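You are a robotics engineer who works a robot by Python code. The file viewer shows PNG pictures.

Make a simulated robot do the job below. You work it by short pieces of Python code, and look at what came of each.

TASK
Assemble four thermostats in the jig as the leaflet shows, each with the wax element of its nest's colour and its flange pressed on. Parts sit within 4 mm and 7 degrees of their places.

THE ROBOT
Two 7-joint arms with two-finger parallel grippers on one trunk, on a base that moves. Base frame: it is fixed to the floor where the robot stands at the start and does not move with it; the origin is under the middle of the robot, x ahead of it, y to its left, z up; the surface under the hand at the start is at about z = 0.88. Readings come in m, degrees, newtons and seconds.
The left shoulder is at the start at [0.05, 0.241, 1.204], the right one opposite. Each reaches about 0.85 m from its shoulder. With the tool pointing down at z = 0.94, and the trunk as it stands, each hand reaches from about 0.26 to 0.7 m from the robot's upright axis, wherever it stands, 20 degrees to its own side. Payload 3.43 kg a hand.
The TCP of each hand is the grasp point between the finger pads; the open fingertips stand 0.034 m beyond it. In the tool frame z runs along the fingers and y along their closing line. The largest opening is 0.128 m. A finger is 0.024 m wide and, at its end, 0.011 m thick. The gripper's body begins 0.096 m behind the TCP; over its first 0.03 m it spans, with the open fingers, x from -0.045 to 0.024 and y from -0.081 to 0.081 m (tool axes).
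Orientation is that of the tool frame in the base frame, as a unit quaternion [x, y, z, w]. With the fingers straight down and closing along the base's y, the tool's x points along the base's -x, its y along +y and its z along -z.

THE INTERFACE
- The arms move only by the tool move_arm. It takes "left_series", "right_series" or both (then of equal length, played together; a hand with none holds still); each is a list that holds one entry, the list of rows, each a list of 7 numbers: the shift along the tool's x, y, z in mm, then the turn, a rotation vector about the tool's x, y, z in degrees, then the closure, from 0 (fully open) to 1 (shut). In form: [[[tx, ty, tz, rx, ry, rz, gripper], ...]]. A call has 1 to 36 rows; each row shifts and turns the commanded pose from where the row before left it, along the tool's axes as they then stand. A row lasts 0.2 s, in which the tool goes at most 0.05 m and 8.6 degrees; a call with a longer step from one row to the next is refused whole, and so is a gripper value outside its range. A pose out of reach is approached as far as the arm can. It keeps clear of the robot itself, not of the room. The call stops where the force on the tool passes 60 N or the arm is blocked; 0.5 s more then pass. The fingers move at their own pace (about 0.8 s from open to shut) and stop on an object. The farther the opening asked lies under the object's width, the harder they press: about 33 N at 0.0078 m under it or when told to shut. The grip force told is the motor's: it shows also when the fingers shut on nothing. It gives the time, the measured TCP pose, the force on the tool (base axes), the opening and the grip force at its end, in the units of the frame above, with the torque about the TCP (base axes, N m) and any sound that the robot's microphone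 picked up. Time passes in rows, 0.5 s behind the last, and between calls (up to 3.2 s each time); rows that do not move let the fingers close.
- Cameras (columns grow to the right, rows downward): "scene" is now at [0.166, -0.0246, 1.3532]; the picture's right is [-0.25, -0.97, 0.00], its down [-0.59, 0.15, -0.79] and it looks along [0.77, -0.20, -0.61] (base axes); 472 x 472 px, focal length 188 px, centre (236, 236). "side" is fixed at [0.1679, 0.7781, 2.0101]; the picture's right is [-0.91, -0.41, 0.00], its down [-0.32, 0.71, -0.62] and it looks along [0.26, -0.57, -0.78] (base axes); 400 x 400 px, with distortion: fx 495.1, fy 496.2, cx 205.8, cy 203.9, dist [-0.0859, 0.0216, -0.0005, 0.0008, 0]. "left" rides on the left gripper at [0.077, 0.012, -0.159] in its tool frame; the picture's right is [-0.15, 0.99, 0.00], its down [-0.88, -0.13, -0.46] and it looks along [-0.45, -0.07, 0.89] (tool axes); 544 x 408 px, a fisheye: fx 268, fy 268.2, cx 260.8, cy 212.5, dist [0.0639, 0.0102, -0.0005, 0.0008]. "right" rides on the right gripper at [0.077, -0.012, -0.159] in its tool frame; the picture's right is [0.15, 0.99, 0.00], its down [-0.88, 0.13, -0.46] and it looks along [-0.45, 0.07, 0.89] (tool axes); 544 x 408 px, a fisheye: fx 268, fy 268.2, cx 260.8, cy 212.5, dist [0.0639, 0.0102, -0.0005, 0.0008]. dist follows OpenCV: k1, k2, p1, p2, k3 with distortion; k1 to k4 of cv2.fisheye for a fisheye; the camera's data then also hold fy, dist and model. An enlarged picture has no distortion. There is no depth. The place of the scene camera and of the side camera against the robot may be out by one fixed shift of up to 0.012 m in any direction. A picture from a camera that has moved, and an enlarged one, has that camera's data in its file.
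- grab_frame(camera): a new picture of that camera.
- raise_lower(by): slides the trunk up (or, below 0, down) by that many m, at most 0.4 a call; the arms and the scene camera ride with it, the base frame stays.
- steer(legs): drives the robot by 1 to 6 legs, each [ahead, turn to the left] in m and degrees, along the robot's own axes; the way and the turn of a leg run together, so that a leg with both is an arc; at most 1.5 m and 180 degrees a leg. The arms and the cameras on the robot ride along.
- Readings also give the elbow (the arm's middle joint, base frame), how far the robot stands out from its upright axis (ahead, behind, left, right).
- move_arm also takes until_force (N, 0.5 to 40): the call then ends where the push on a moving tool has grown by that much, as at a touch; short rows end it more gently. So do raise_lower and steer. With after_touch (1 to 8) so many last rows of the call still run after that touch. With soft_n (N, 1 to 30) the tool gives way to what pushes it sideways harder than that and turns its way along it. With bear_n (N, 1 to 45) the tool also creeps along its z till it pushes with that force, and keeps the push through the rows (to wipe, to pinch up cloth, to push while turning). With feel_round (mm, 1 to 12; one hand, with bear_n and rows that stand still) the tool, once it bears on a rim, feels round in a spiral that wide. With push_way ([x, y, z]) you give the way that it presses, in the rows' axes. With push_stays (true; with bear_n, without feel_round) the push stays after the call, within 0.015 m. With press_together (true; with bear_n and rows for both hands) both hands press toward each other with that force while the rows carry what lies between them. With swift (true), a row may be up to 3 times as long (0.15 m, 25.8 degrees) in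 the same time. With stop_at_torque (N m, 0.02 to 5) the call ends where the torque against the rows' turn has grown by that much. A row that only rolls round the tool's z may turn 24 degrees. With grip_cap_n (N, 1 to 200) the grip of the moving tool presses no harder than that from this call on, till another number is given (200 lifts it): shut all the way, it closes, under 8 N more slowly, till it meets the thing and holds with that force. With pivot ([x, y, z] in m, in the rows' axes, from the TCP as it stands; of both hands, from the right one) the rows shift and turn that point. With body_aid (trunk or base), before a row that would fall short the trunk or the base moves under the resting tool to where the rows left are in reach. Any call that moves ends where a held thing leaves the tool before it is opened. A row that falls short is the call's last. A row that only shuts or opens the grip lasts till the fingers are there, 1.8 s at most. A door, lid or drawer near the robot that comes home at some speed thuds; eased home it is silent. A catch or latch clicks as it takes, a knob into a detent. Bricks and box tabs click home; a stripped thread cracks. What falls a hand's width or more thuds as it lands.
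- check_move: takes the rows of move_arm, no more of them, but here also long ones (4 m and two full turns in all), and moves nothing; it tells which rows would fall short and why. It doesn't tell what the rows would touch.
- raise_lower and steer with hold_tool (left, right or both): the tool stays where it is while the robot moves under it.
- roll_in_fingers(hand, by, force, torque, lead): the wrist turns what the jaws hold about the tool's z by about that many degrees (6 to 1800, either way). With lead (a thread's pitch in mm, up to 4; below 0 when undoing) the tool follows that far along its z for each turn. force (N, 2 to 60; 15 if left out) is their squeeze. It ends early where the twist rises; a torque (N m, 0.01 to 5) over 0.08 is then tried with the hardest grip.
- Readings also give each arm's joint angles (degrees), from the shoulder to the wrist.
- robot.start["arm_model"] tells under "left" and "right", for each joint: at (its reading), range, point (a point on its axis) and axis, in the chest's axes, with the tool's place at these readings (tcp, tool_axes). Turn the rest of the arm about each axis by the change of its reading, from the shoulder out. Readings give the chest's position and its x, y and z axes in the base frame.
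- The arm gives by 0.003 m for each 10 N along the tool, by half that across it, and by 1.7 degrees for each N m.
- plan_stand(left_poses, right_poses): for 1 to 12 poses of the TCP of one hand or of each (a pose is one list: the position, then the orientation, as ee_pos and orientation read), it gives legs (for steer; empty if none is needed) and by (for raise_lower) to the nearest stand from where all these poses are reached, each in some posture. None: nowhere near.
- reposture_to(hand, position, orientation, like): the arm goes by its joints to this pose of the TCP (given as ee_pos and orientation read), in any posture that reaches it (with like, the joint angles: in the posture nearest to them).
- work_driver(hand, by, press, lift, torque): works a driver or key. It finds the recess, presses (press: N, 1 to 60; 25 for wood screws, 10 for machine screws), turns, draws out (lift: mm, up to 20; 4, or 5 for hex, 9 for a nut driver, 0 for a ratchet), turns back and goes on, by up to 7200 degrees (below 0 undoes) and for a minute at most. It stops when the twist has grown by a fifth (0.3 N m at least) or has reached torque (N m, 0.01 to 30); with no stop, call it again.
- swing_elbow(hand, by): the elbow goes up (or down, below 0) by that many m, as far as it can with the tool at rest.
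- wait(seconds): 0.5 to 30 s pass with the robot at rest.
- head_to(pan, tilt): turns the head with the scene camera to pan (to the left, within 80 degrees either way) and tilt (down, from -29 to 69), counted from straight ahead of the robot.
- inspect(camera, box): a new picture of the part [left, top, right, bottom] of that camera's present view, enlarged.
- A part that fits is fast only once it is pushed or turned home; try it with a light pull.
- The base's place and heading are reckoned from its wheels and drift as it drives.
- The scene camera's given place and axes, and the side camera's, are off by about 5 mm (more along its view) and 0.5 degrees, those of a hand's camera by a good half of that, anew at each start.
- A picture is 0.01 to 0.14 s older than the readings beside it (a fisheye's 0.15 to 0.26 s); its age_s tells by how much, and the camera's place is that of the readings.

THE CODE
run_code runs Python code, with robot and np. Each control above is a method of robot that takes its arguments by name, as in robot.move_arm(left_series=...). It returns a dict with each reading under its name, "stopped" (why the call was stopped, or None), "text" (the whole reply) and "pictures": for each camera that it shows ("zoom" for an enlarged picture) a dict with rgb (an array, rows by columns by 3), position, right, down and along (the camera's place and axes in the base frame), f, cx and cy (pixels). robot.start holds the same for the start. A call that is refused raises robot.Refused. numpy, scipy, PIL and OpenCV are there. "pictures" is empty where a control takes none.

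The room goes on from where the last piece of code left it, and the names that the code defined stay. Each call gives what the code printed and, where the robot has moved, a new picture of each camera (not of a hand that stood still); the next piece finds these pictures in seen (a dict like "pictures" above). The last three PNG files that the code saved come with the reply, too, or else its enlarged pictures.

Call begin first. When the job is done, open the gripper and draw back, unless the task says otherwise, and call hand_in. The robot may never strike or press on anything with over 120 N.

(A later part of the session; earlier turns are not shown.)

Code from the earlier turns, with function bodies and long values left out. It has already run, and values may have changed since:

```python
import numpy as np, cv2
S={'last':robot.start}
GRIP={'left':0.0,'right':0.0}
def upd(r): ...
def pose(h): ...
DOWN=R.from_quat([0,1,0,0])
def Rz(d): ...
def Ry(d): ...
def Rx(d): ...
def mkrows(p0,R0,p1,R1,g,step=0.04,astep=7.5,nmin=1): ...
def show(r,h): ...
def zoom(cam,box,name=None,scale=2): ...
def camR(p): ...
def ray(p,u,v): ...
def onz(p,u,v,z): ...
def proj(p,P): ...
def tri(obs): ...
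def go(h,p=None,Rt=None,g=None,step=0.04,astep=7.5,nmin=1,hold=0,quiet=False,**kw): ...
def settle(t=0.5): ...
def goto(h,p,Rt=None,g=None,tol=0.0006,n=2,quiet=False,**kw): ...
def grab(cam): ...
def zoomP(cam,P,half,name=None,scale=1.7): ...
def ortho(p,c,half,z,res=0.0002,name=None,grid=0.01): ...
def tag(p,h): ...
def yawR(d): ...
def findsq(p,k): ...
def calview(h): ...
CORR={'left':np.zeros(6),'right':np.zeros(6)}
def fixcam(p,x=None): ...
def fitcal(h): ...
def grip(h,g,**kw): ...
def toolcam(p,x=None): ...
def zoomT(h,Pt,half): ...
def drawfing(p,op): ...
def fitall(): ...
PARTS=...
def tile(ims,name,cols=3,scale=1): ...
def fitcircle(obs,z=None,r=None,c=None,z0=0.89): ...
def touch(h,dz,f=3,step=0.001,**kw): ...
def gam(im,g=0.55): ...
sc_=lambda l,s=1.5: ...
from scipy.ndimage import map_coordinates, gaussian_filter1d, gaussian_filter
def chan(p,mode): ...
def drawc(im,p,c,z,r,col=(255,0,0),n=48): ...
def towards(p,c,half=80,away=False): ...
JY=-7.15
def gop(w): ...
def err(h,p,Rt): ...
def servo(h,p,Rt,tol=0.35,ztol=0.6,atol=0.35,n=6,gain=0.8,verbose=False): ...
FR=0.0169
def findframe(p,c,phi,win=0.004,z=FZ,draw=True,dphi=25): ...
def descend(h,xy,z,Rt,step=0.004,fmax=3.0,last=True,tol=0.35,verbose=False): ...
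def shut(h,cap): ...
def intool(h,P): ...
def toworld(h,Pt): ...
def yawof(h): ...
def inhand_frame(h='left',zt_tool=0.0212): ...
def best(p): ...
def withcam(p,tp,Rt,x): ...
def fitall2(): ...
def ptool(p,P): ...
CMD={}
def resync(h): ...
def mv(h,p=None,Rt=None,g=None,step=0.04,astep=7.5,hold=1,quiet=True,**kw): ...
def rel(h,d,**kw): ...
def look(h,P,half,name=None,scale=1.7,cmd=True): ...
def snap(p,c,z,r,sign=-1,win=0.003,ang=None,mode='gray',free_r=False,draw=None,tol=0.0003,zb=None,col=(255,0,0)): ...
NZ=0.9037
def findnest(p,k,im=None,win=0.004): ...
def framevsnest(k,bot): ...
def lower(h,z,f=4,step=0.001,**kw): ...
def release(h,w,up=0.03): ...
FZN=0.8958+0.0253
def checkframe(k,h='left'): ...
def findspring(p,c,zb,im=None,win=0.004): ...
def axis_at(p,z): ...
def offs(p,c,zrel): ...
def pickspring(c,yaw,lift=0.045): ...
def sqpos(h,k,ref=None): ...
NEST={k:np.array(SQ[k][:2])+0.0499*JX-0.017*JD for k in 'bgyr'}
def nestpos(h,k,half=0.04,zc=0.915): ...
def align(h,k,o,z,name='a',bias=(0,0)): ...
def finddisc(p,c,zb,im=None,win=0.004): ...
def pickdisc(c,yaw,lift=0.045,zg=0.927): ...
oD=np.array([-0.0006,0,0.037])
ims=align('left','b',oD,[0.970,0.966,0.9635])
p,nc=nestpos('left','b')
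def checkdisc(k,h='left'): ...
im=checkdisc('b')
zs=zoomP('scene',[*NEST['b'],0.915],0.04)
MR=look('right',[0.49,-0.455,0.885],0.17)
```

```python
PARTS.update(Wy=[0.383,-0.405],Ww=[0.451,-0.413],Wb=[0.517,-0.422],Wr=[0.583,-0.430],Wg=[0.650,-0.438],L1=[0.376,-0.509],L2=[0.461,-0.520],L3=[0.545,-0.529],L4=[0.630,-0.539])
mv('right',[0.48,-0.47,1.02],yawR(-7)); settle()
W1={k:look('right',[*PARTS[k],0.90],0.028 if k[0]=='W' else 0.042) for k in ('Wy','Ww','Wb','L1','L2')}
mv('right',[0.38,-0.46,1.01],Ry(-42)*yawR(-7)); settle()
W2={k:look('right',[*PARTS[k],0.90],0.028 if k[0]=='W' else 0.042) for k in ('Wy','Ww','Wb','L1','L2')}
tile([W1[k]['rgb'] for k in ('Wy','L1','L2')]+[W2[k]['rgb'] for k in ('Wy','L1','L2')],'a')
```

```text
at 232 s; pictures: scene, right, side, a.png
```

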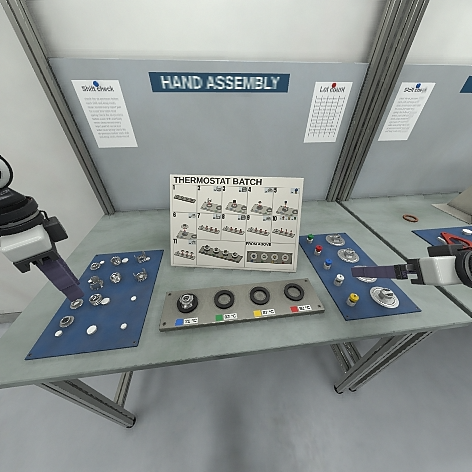

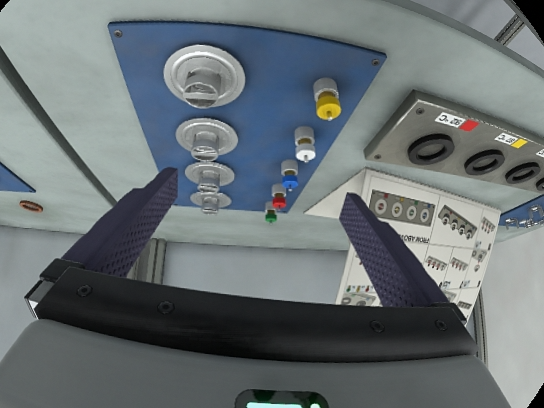

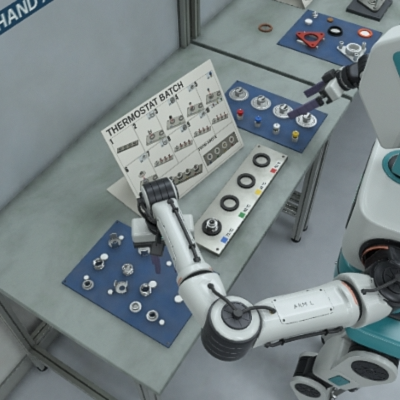

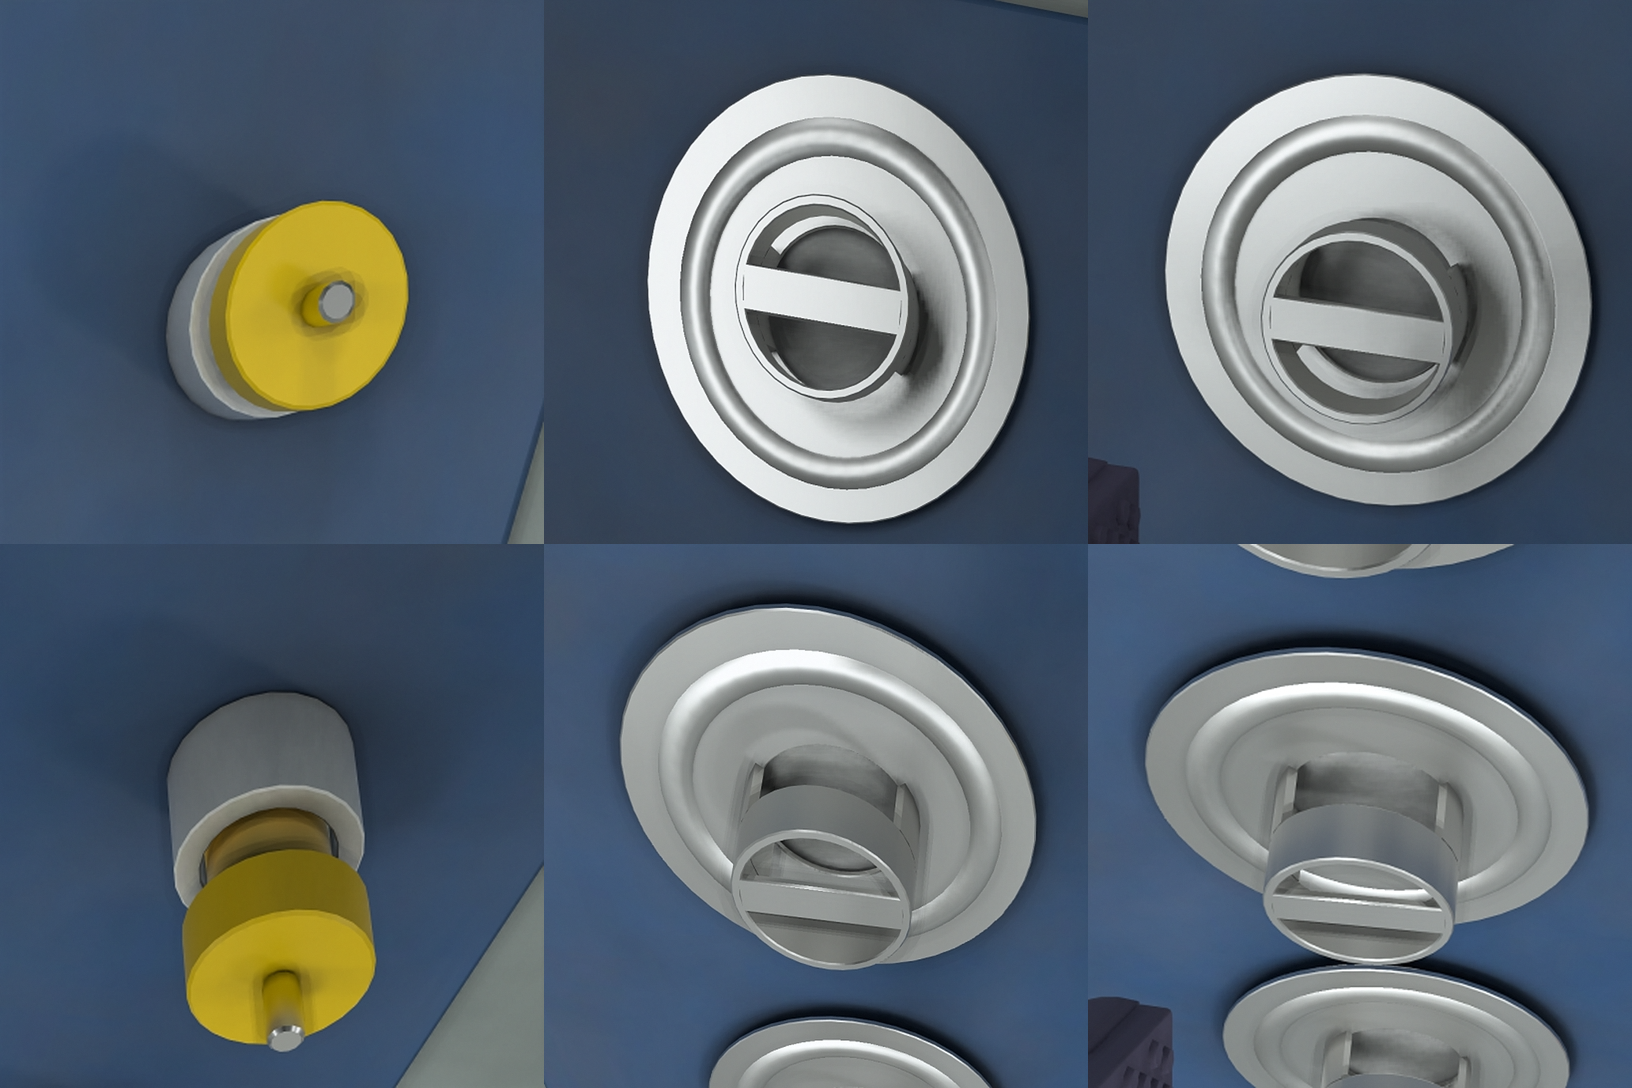

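```python
w=fitcircle([(W1['Wy'],[(226,315),(330,201),(408,290),(303,409)]),(W2['Wy'],[(188,447),(300,366),(375,415),(255,500)])],z0=0.91);print('cap top',w)
print('cap bottom',fitcircle([(W2['Wy'],[(280,306)])],c=w[0][:2]/1000,r=w[0][3]/1000))
print('pin',tri([(W1['Wy'],336,301),(W2['Wy'],286,495)]))
hh=fitcircle([(W2['Wy'],[(262,241),(173,335),(364,290)])],c=w[0][:2]/1000);print('holder top',hh)
print('holder bottom',fitcircle([(W2['Wy'],[(272,148)])],c=w[0][:2]/1000,r=hh[0][3]/1000))
print('body',np.linalg.norm(onz(W2['Wy'],207,315,0.903)-onz(W2['Wy'],328,292,0.903)))
l=fitcircle([(W1['L1'],[(104,280),(282,75),(484,315),(305,522)]),(W2['L1'],[(77,205),(245,64),(491,275),(345,419)])]);print('plate',l)
t=fitcircle([(W1['L1'],[(191,290),(270,194),(364,305),(282,398)]),(W2['L1'],[(188,342),(265,285),(367,366),(295,425)])],z0=0.91);print('ring top',t)
print('ring bottom',fitcircle([(W2['L1'],[(275,241)])],c=t[0][:2]/1000,r=t[0][3]/1000))
print('ring inner',fitcircle([(W1['L1'],[(199,290),(271,203),(356,305),(282,389)])],z=t[0][2]/1000))
print('hole',fitcircle([(W2['L1'],[(218,222),(280,200),(350,238)])],z=l[0][2]/1000,c=l[0][:2]/1000))
print('bar',[onz(W1['L1'],u,v,t[0][2]/1000).round(4) for u,v in [(202,265),(356,291),(202,308),(354,335)]])
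```

```text
cap top (array([ 383.74, -406.18,  916.2 ,    9.88]), np.float64(0.15))
cap bottom (array([ 383.74, -406.18,  888.49,    9.88]), np.float64(0.0))
pin (array([ 0.38367217, -0.40627421,  0.92426866]), [array([ 1.4, -0.1]), array([-1.3, -0.2])])
holder top (array([ 383.74, -406.18,  899.02,   10.41]), np.float64(0.01))
holder bottom (array([ 383.74, -406.18,  885.89,   10.41]), np.float64(0.0))
body 0.012760070992643455
plate (array([ 375.63, -510.61,  889.84,   34.65]), np.float64(0.22))
ring top (array([ 375.56, -510.56,  910.39,   14.6 ]), np.float64(0.15))
ring bottom (array([ 375.56, -510.56,  900.79,   14.6 ]), np.float64(0.0))
ring inner (array([ 375.49, -510.48,  910.39,   13.23]), np.float64(0.03))
hole (array([ 375.63, -510.61,  889.84,   13.22]), np.float64(0.46))
bar [array([ 0.371 , -0.5229,  0.9104]), array([ 0.3741, -0.4972,  0.9104]), array([ 0.3771, -0.5233,  0.9104]), array([ 0.3805, -0.4978,  0.9104])]
at 232 s; pictures: none, as the robot has not moved
```

```python
def findcap(p,c,zt,im=None,win=0.004):
    return snap(p,c,zt,0.0099,-1,win=win,mode='chroma',draw=im,col=(255,255,255))
mv('right',[0.48,-0.44,1.01],yawR(0)); mv('right',[0.517,-0.423,0.975],yawR(0),g=gop(0.036)); settle()
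p=look('right',[0.517,-0.423,0.91],0.028); im=p['rgb'].copy(); c,r,i=findcap(p,[0.517,-0.423],0.9162,im); print(c,r,i,S['last']['right_joint angles'])
full=grab('right'); tile([im],'a',1)
```

```text
[ 0.51804675 -0.42286684] 0.009942976393428648 0.89 [79.2, 58.5, -73.1, 77.8, -97.4, 96.2, -161.9]
at 236 s; pictures: scene, right, side, a.png
```

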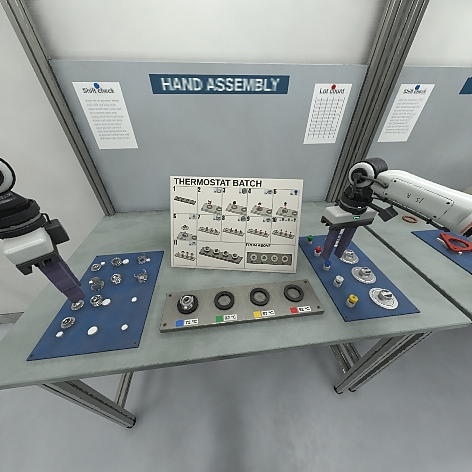

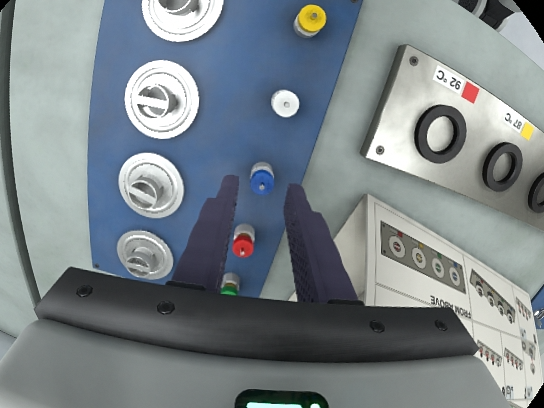

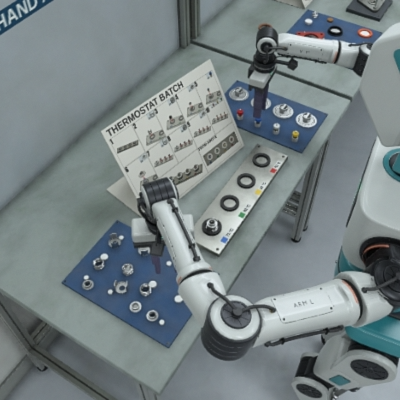

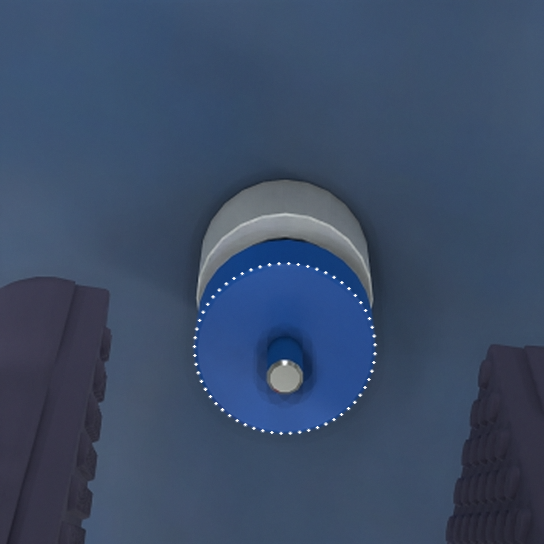

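```python
def pickwax(c,yaw,zg=0.942,lift=0.04):
    h='right'; mv(h,[*c,0.970],yawR(yaw),g=gop(0.036)); settle()
    p=look(h,[*c,0.91],0.028); im0=p['rgb'].copy(); c,r,i=findcap(p,c,0.9162,im0); print('cap',c,r,i)
    tile([im0],'a',1); assert i>0.5
    mv(h,np.r_[CMD[h][0][:2]+offs(p,c,0.03),0.953],step=0.01); settle()
    p=look(h,[*c,0.91],0.028); im0=p['rgb'].copy(); c,r,i=findcap(p,c,0.9162,im0,0.002); d=offs(p,c,0.03); print('off',d*1000,i)
    tile([im0],'a',1); assert i>0.5 and np.linalg.norm(d)<0.002
    mv(h,np.r_[CMD[h][0][:2]+d,0.950],step=0.01)
    r=lower(h,zg,3,step=0.002); assert not r['stopped']
    p=look(h,[*c,0.91],0.028); im1=p['rgb'].copy(); c,r,i=findcap(p,c,0.9162,im1,0.002); d=offs(p,c,0.03); print('off',d*1000,i)
    tile([im0,im1],'a',2); assert np.linalg.norm(d)<0.0015
    shut(h,10)
    r=rel(h,[0,0,0.018],step=0.003,until_force=6); assert not r['stopped']
    rel(h,[0,0,lift-0.018],step=0.015); settle()
    p=look(h,[*c,0.91+lift],0.028); zt=p['tp'][2]-(zg-0.9162); im2=p['rgb'].copy(); c,r,i=findcap(p,c,zt,im2,0.003)
    o=ptool(p,[*c,zt]); print('inhand',o*1000,r,i,S['last'][h+'_opening']); tile([im0,im1,im2],'a',3)
    return o
oW=pickwax([0.518,-0.4229],0)
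```

```text
cap [ 0.51810316 -0.42251969] 0.009918771766648085 0.88
off [-0.05709172  0.38000422] 0.87
z cmd [ 0.5179 -0.4221  0.942 ] read [ 0.5182 -0.4222  0.9409] F [0.8, -0.1, 0.3] T [0.02, 0.01, 0.02] open 0.0358
off [-0.45172472 -0.6647449 ] 0.82
right t 243.6 pos [0.5182, -0.4222, 0.941] q [0.001, 1.0, -0.003, 0.002] F [-0.2, -0.3, -0.2] T [0.01, 0.03, 0.01] open 0.0189 gf 9.7 stop None
inhand [ 0.47842924 -0.18744518 25.79929969] 0.009880945268909697 0.81 0.0189
at 246 s; pictures: scene, right, side, a.png
```

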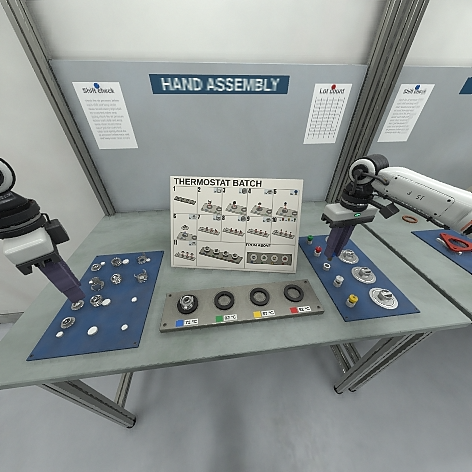

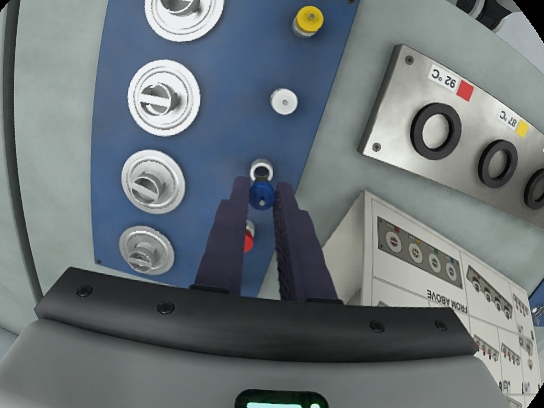

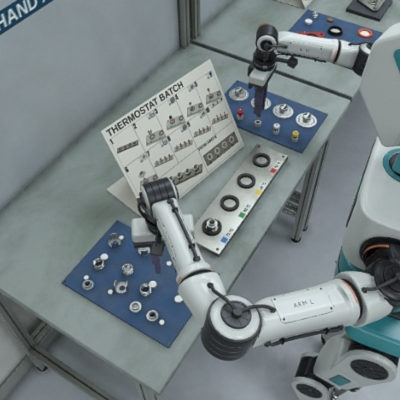

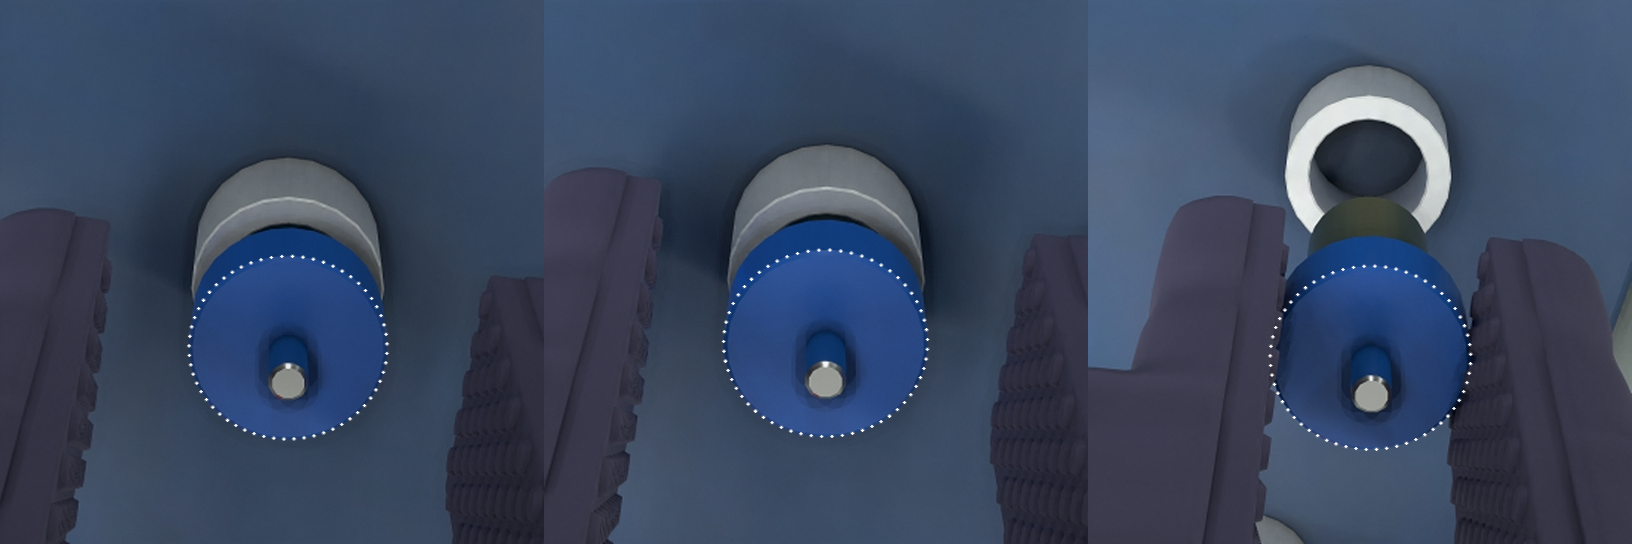

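```python
HZ=0.9235
def alignhub(h,k,o,z,name='a'):
    ims=[]; bias=None
    for zz in z:
        settle(); p,nc=nestpos(h,k,0.035,0.925); im=p['rgb'].copy()
        if bias is None:
            c2,r2,i2=snap(p,nc,HZ,0.00995,0,win=0.002); bias=c2-nc; print('hub-nest',(bias*1000).round(2),i2); assert i2>0.35 and np.linalg.norm(bias)<0.002
        P=p['tp']+p['tR'].apply(o); d=nc+bias-P[:2]
        drawc(im,p,nc+bias,HZ,0.00995,(0,255,0),24); drawc(im,p,nc,NZ,0.0279,(255,255,0)); ims.append(im)
        print('nest',nc.round(4),'d',(d*1000).round(2),'tilt',np.degrees(p['tR'].apply([0,0,1])[:2]).round(2))
        assert np.linalg.norm(d)<0.005
        mv(h,np.r_[CMD[h][0][:2]+d,zz],step=0.005)
    tile(ims,name,len(ims)); return ims
mv('right',[0.44,-0.40,1.01],yawR(JY)); mv('right',[0.44,-0.1,1.02]); mv('right',[*NEST['b'],1.005])
oWb=oW.copy(); oWb[2]=0.056
ims=alignhub('right','b',oWb,[0.99,0.985,0.982])
```

```text
hub-nest [-2.19 -0.41] 0.52
Traceback (most recent call last):
  File "code43", line 17, in <module>
    ims=alignhub('right','b',oWb,[0.99,0.985,0.982])
  File "code43", line 8, in alignhub
    c2,r2,i2=snap(p,nc,HZ,0.00995,0,win=0.002); bias=c2-nc; print('hub-nest',(bias*1000).round(2),i2); assert i2>0.35 and np.linalg.norm(bias)<0.002
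                                                                                                              ^^^^^^^^^^^^^^^^^^^^^^^^^^^^^^^^^^^^^^
AssertionError
at 252 s; pictures: scene, right, side, 686_zoom.png, 688_zoom.png
```

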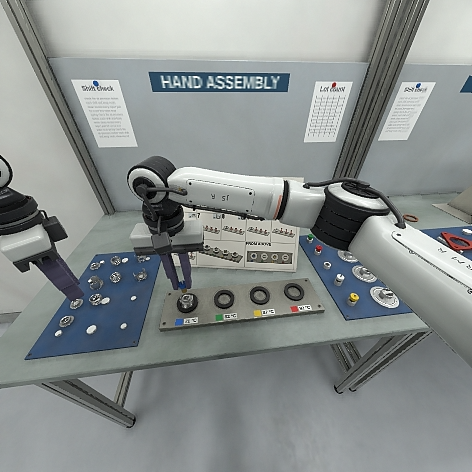

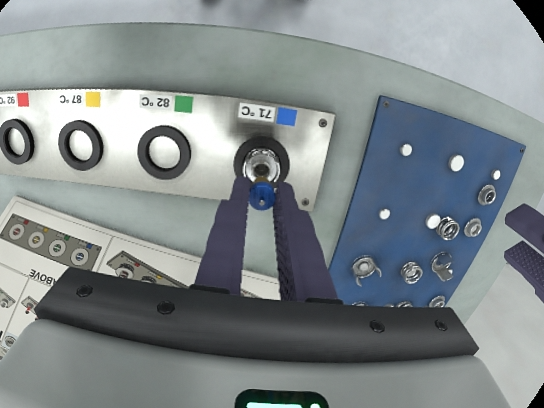

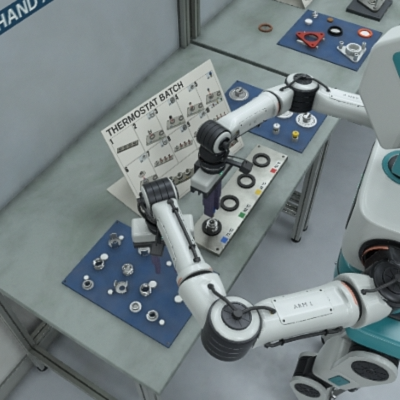

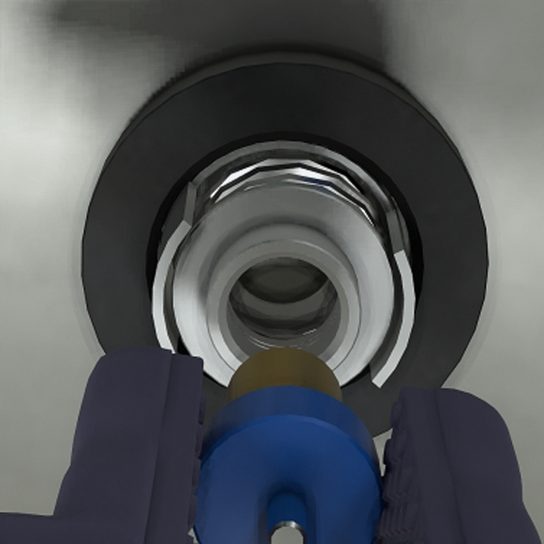

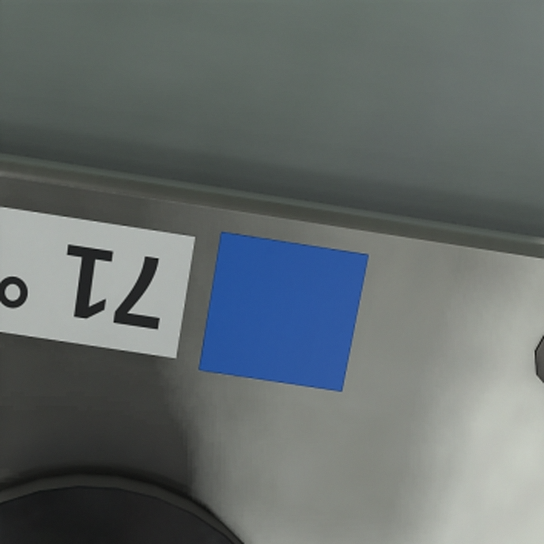

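```python
p,nc=nestpos('right','b',0.03,0.925); im=p['rgb'].copy()
c2,r2,i2=snap(p,nc,HZ-0.001,0.0072,+1,win=0.002,free_r=True,draw=im); print((c2-nc)*1000,r2,i2)
im2=p['rgb'].copy(); b=np.array([-0.0003,-0.0004])
drawc(im2,p,nc+b,HZ,0.00995,(0,255,0),24); drawc(im2,p,nc+b,HZ-0.008,0.0146,(0,255,255),24); drawc(im2,p,nc,NZ,0.0279,(255,255,0)); drawc(im2,p,nc+b,FZN,FR,(255,0,0),24)
tile([im,im2],'a',2,1.4)
```

```text
[-0.36446195 -0.12225524] 0.007333511936647586 0.78
at 252 s; pictures: a.png
```

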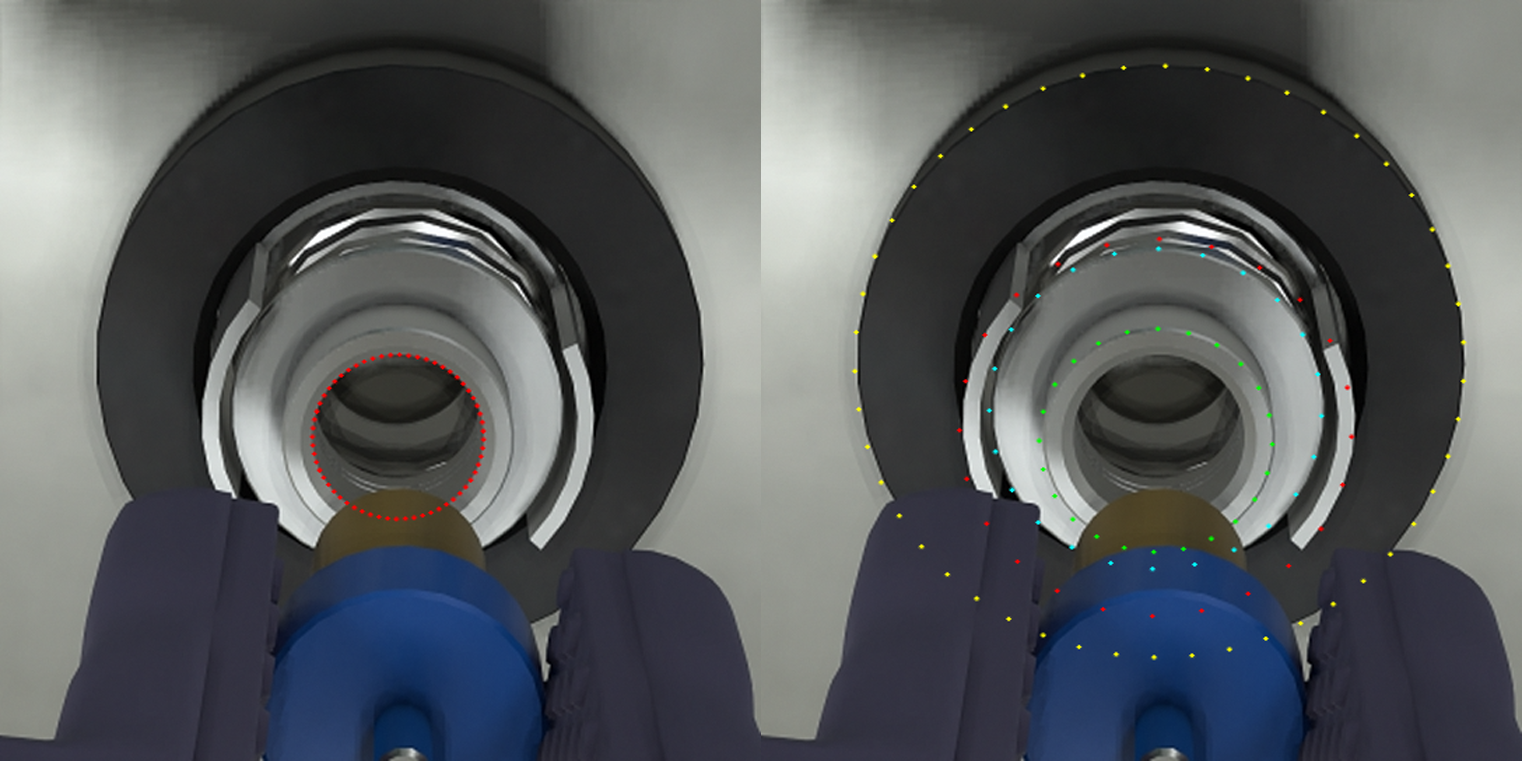

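```python
def alignhub(h,k,o,z,name='a'):
    ims=[]; bias=None
    for zz in z:
        settle(); p,nc=nestpos(h,k,0.032,0.928); im=p['rgb'].copy()
        if bias is None:
            c2,r2,i2=snap(p,nc,HZ-0.001,0.0073,+1,win=0.0018,draw=im); bias=c2-nc; print('bore-nest',(bias*1000).round(2),i2); tile([im],name,1); assert i2>0.4 and np.linalg.norm(bias)<0.0018
        P=p['tp']+p['tR'].apply(o); d=nc+bias-P[:2]
        drawc(im,p,nc+bias,HZ,0.00995,(0,255,0),24); drawc(im,p,nc,NZ,0.0279,(255,255,0)); drawc(im,p,P,P[2],0.0068,(255,0,255),24); ims.append(im)
        print('nest',nc.round(4),'d',(d*1000).round(2),'tilt',np.degrees(p['tR'].apply([0,0,1])[:2]).round(2))
        assert np.linalg.norm(d)<0.005
        mv(h,np.r_[CMD[h][0][:2]+d,zz],step=0.005)
    tile(ims,name,len(ims)); return ims
ims=alignhub('right','b',oWb,[0.99,0.985,0.982])
r=lower('right',0.954,2.5)
p,nc=nestpos('right','b',0.032,0.928); zs=zoomP('scene',[*NEST['b'],0.92],0.035); tile([ims[-1],p['rgb'],zs['rgb']],'a',3)
```

```text
bore-nest [-0.38 -0.13] 0.8
nest [0.4823 0.0353] d [-1.29 -0.08] tilt [0.3 0.1]
nest [0.4825 0.0358] d [0.12 0.74] tilt [0.3  0.16]
nest [0.4823 0.0356] d [-0.21 -0.37] tilt [0.32 0.12]
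STOP stopped in row 27 (right hand): the force on the tool changed by as much as was asked; the commanded pose now  | [0.4821 0.035  0.9587] [-0.3, -0.8, 1.2]
z cmd [0.4821 0.035  0.9585] read [0.4821 0.0351 0.9587] F [-0.3, -0.9, -0.5] T [-0.04, -0.02, 0.0] open 0.0189
at 262 s; pictures: scene, right, side, a.png
```

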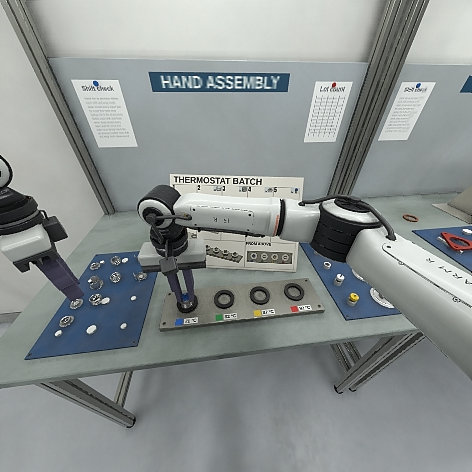

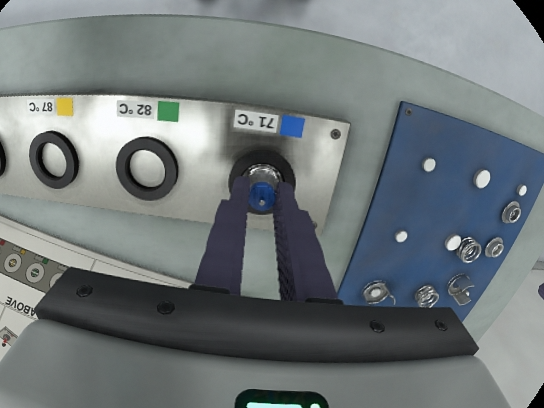

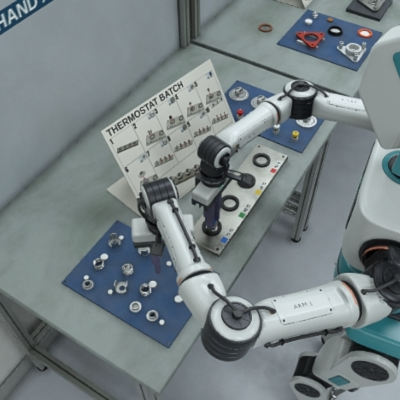

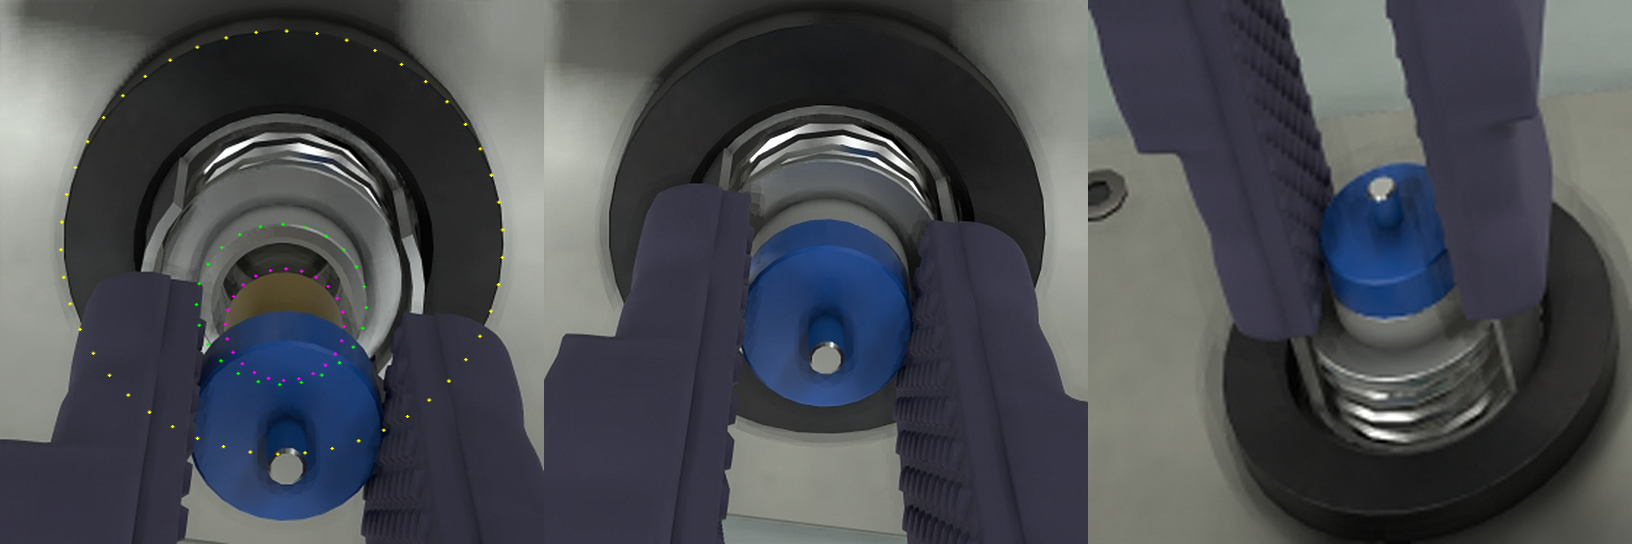

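```python
release('right',0.034,0.04)
def checkwax(k,h='right'):
    p,nc=nestpos(h,k,0.035,0.925); c,ph,s,im=findframe(p,nc,JY+90,z=FZN,win=0.002,dphi=20)
    c2,r2,i2=findcap(p,nc,0.9322,im,0.002)
    print(k,'frame',((c-nc)*1000).round(2),'yaw err',round(ph-JY-90,1),s,'cap',((c2-nc)*1000).round(2),i2); return im,c-nc,c2-nc
im,bF,bC=checkwax('b')
def chk(h,p,Rt):
    p0,R0_=CMD[h]; rows=mkrows(p0,R0_,np.array(p,float),Rt,GRIP[h],0.1,20)
    return robot.check_move(**{h+'_series':[rows]})['text']
mv('right',[0.43,-0.1,1.02]); mv('right',[0.40,-0.42,1.01],g=gop(0.046))
print(chk('right',[0.3756,-0.5106,0.927],yawR(JY)))
mv('right',[0.3756,-0.5106,0.97],yawR(JY-15)); print(S['last']['right_joint angles']); settle()
LZ=0.9104
def findflange(p,c,zb,ph0,im=None,win=0.004):
    """zb: height of the flange's foot; gives plate centre, ring centre, bar direction"""
    c1,r1,i1=snap(p,c,zb+0.0039,0.03465,-1,win=win,mode='notblue',draw=im)
    zt=zb+0.0245
    c2,r2,i2=snap(p,c1,zt,0.0132,0,win=0.0012,draw=im,col=(0,255,0))
    g=chan(p,'gray'); bst=(-1,)
    for ph in np.arange(ph0-45,ph0+45,0.25):
        u=np.array([np.cos(np.radians(ph)),np.sin(np.radians(ph))]); n=np.array([-u[1],u[0]]); t=np.linspace(-0.0115,0.0115,24)[:,None]*u
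        def sm(o):
            P=c2+t+o*n; uv=proj(p,np.c_[P,np.full(len(P),zt)]); return map_coordinates(g,[uv[:,1],uv[:,0]],order=1)
        for sh in np.arange(-0.0006,0.00061,0.0002):
            s=sum(np.tanh(np.abs(sm(sh+e*0.0029)-sm(sh+e*0.0034))/30).mean() for e in (-1,1))
            if s>bst[0]: bst=(s,ph,sh,u,n)
    s,ph,sh,u,n=bst
    if im is not None:
        for e in (-1,1):
            P=c2+np.linspace(-0.0115,0.0115,8)[:,None]*u+(sh+e*0.00315)*n
            for uu,vv in proj(p,np.c_[P,np.full(8,zt)]): cv2.circle(im,(int(round(uu*8)),int(round(vv*8))),10,(255,0,255),-1,cv2.LINE_AA,3)
    return c1,i1,c2,i2,ph,round(s,2)
p=look('right',[0.3756,-0.5106,0.90],0.042); im2=p['rgb'].copy(); print(findflange(p,[0.3756,-0.5106],0.8859,83,im2))
zs=zoomP('scene',[*NEST['b'],0.92],0.04); tile([im,zs['rgb'],im2],'a',3)
```

```text
b frame [-0.85 -0.1 ] yaw err -0.2 1.95 cap [-0.86 -0.24] 0.98
every row is in reach
[77.4, 87.8, -75.8, 99.0, -90.2, 91.9, -146.9]
(array([ 0.37443142, -0.51011117]), np.float64(0.93), array([ 0.37448083, -0.51012334]), np.float64(0.95), np.float64(83.0), np.float64(1.78))
at 270 s; pictures: scene, right, side, a.png
```

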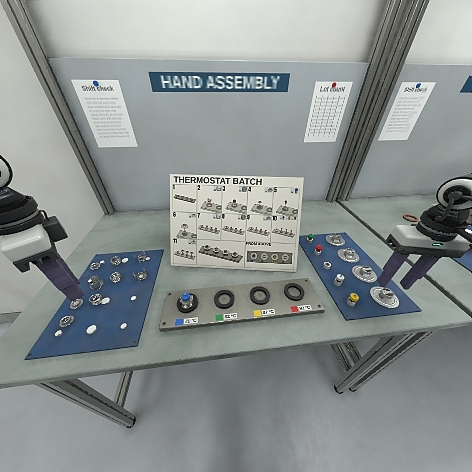

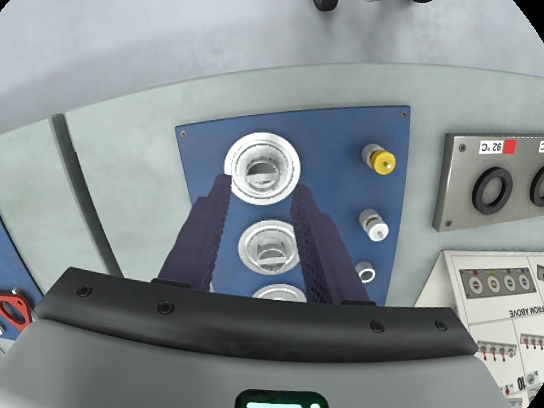

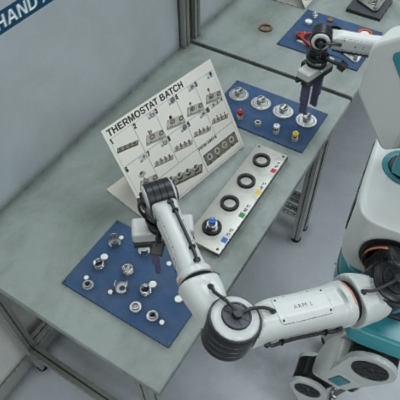

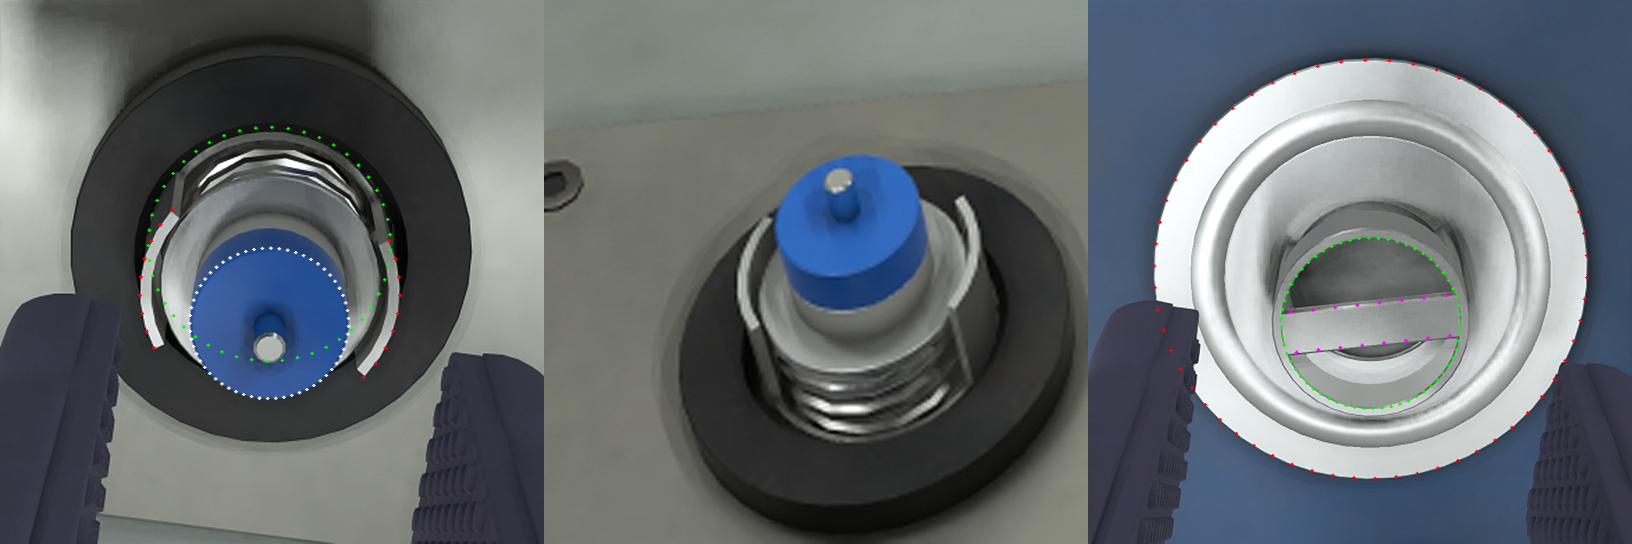

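```python
def pickflange(c,dyaw=0,zg=0.9275,lift=0.045,ph0=83):
    h='right'; mv(h,[*c,0.962],yawR(ph0-90+dyaw),g=gop(0.042)); settle()
    p=look(h,[*c,0.90],0.042); im0=p['rgb'].copy(); c1,i1,c2,i2,ph,s=findflange(p,c,0.8859,ph0,im0); c=(c1+c2)/2; print('flange',c,i1,i2,ph,s,S['last']['right_joint angles'])
    tile([im0],'a',1); assert i1>0.5 and i2>0.4 and s>0.9
    mv(h,np.r_[CMD[h][0][:2]+offs(p,c,0.03),0.950],yawR(ph-90+dyaw),step=0.01)
    r=lower(h,zg+0.003,3,step=0.003); assert not r['stopped']
    p=look(h,[*c,0.90],0.042); im1=p['rgb'].copy(); c1,i1,c2,i2,ph,s=findflange(p,c,0.8859,ph,im1,0.002); c=(c1+c2)/2; d=offs(p,c,0.03); print('off',d*1000,i1,i2,ph,s)
    tile([im0,im1],'a',2); assert np.linalg.norm(d)<0.002
    r=mv(h,np.r_[CMD[h][0][:2]+d,zg],step=0.001,until_force=3); assert not r['stopped']
    shut(h,25)
    r=rel(h,[0,0,0.018],step=0.003,until_force=8); assert not r['stopped']
    rel(h,[0,0,lift-0.018],step=0.015); settle()
    p=look(h,[*c,0.90+lift],0.042); zb=p['tp'][2]-(zg-0.8859); im2=p['rgb'].copy(); c1,i1,c2,i2,ph,s=findflange(p,c,zb,ph,im2,0.002)
    y=p['tR'].apply([0,1,0]); rel_ang=ph-np.degrees(np.arctan2(y[1],y[0]))
    o=ptool(p,[*c1,zb+0.0039]); print('inhand',o*1000,ptool(p,[*c2,zb+0.0245])*1000,i1,i2,'bar vs y',rel_ang,s,S['last'][h+'_opening']); tile([im0,im1,im2],'a',3)
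    return o,rel_ang
oL,aL=pickflange([0.3745,-0.5101])
```

```text
flange [ 0.37311095 -0.5098833 ] 0.85 0.92 83.0 1.88 [75.9, 88.1, -75.9, 99.6, -90.5, 90.4, -161.8]
z cmd [ 0.3726 -0.5097  0.9305] read [ 0.3751 -0.5087  0.9313] F [0.0, -0.6, 0.0] T [0.03, -0.01, -0.01] open 0.0424
off [-0.38692506 -1.47344375] 0.74 0.88 82.75 1.81
right t 279.0 pos [0.3742, -0.5115, 0.9301] q [0.059, 0.998, -0.001, -0.003] F [-0.6, -0.7, 2.1] T [0.04, -0.03, 0.02] open 0.0285 gf 22.1 stop None
inhand [ 0.01746072 -0.59800243 37.70188731] [ 0.36731803 -0.33156397 17.10296728] 0.38 0.89 bar vs y -0.38151126255907286 1.57 0.0285
at 282 s; pictures: scene, right, side, a.png
```

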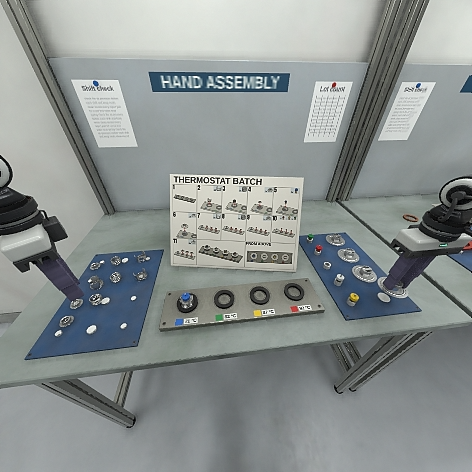

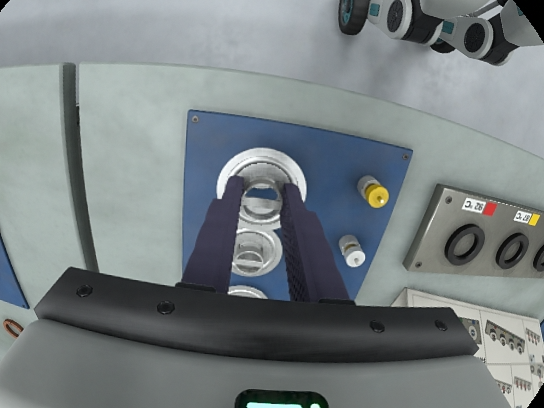

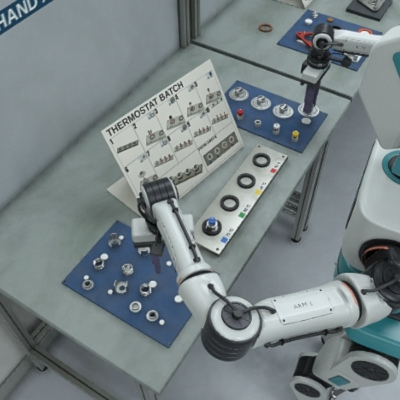

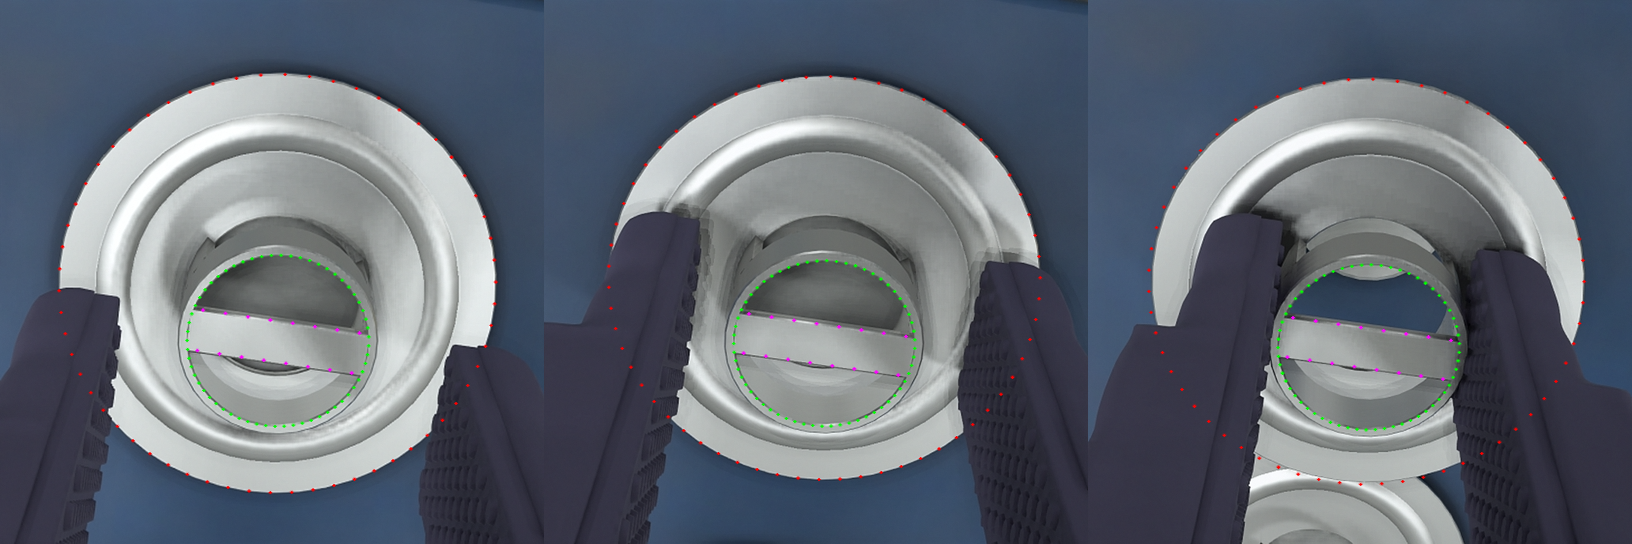

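```python
def flangeinhand(h='right'):
    p=look(h,toworld(h,[0,0,0.032]),0.044); p=withcam(p,np.zeros(3),DOWN,CORR[h])   # tool frame drawn as if straight down
    z=-0.0385; ang=np.r_[np.arange(110,251,2.),np.arange(-18,19,2.)]
    c=np.zeros(2)
    for it in range(3):
        c,r,i=snap(p,c,z,0.03465,0,win=0.0015,ang=ang,mode='notblue',free_r=True)
        z=p['position'][2]-(p['position'][2]-z)*0.03465/r; c=p['position'][:2]+(c-p['position'][:2])*0.03465/r
    im=p['rgb'].copy(); c,r,i=snap(p,c,z,0.03465,0,win=0.001,ang=ang,mode='notblue',draw=im)
    c2,r2,i2=snap(p,c,z+0.0206,0.0132,0,win=0.0012,draw=im,col=(0,255,0))
    o=ptool(p,[*c,z]); o2=ptool(p,[*c2,z+0.0206]); print('plate',(o*1000).round(2),i,'ring',(o2*1000).round(2),i2)
    return o,im
oL,im=flangeinhand(); tile([im],'a',1,1.4)
```

```text
plate [-0.48 -0.18 39.03] 0.78 ring [-0.31 -0.18 18.43] 0.93
at 282 s; pictures: a.png
```

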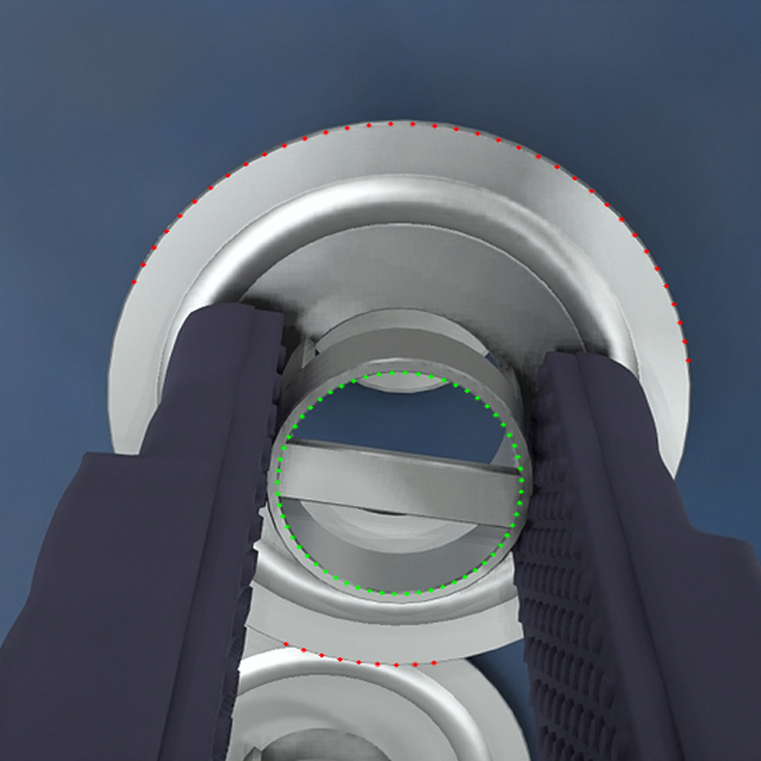

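```python
mv('right',[0.40,-0.42,1.02],yawR(JY-aL)); mv('right',[0.43,-0.1,1.025]); mv('right',[*NEST['b'],1.01])
oLb=oL+[0,0,0.003]
ims=align('right','b',oLb,[0.995,0.988,0.975],bias=np.array([-0.0007,-0.0001]))
settle(); p,nc=nestpos('right','b',0.045,0.925); print((nc+[-0.0007,-0.0001]-(p['tp']+p['tR'].apply(oLb))[:2])*1000, p['tp'],pose('right')[0])
r=lower('right',0.955,3)
p,nc=nestpos('right','b',0.045,0.925); print((nc+[-0.0007,-0.0001]-(p['tp']+p['tR'].apply(oLb))[:2])*1000, p['tp'])
zs=zoomP('scene',[*NEST['b'],0.92],0.045); tile([ims[-1],p['rgb'],zs['rgb']],'a',3)
```

```text
nest [0.4827 0.0349] d [-1.11 -0.14] tilt [-0.36 -0.11]
nest [0.4823 0.0349] d [-0.67 -0.29] tilt [-0.36 -0.13]
nest [0.4826 0.0346] d [ 0.22 -0.5 ] tilt [-0.36 -0.03]
[0.31177536 0.63033504] [0.48164863 0.03469214 0.97505363] [0.482  0.0357 0.9743]
STOP stopped in row 17 (right hand): the force on the tool changed by as much as was asked; the commanded pose now  | [0.4825 0.0358 0.9614] [-0.1, -0.2, 1.0]
SOUND heard: snap
z cmd [0.4823 0.0352 0.9614] read [0.4825 0.0358 0.9614] F [0.1, 0.9, 1.2] T [0.01, -0.02, 0.0] open 0.0285
[-0.23290184  0.32880893] [0.48225692 0.03521304 0.96138775]
at 296 s; pictures: scene, right, side, a.png
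```

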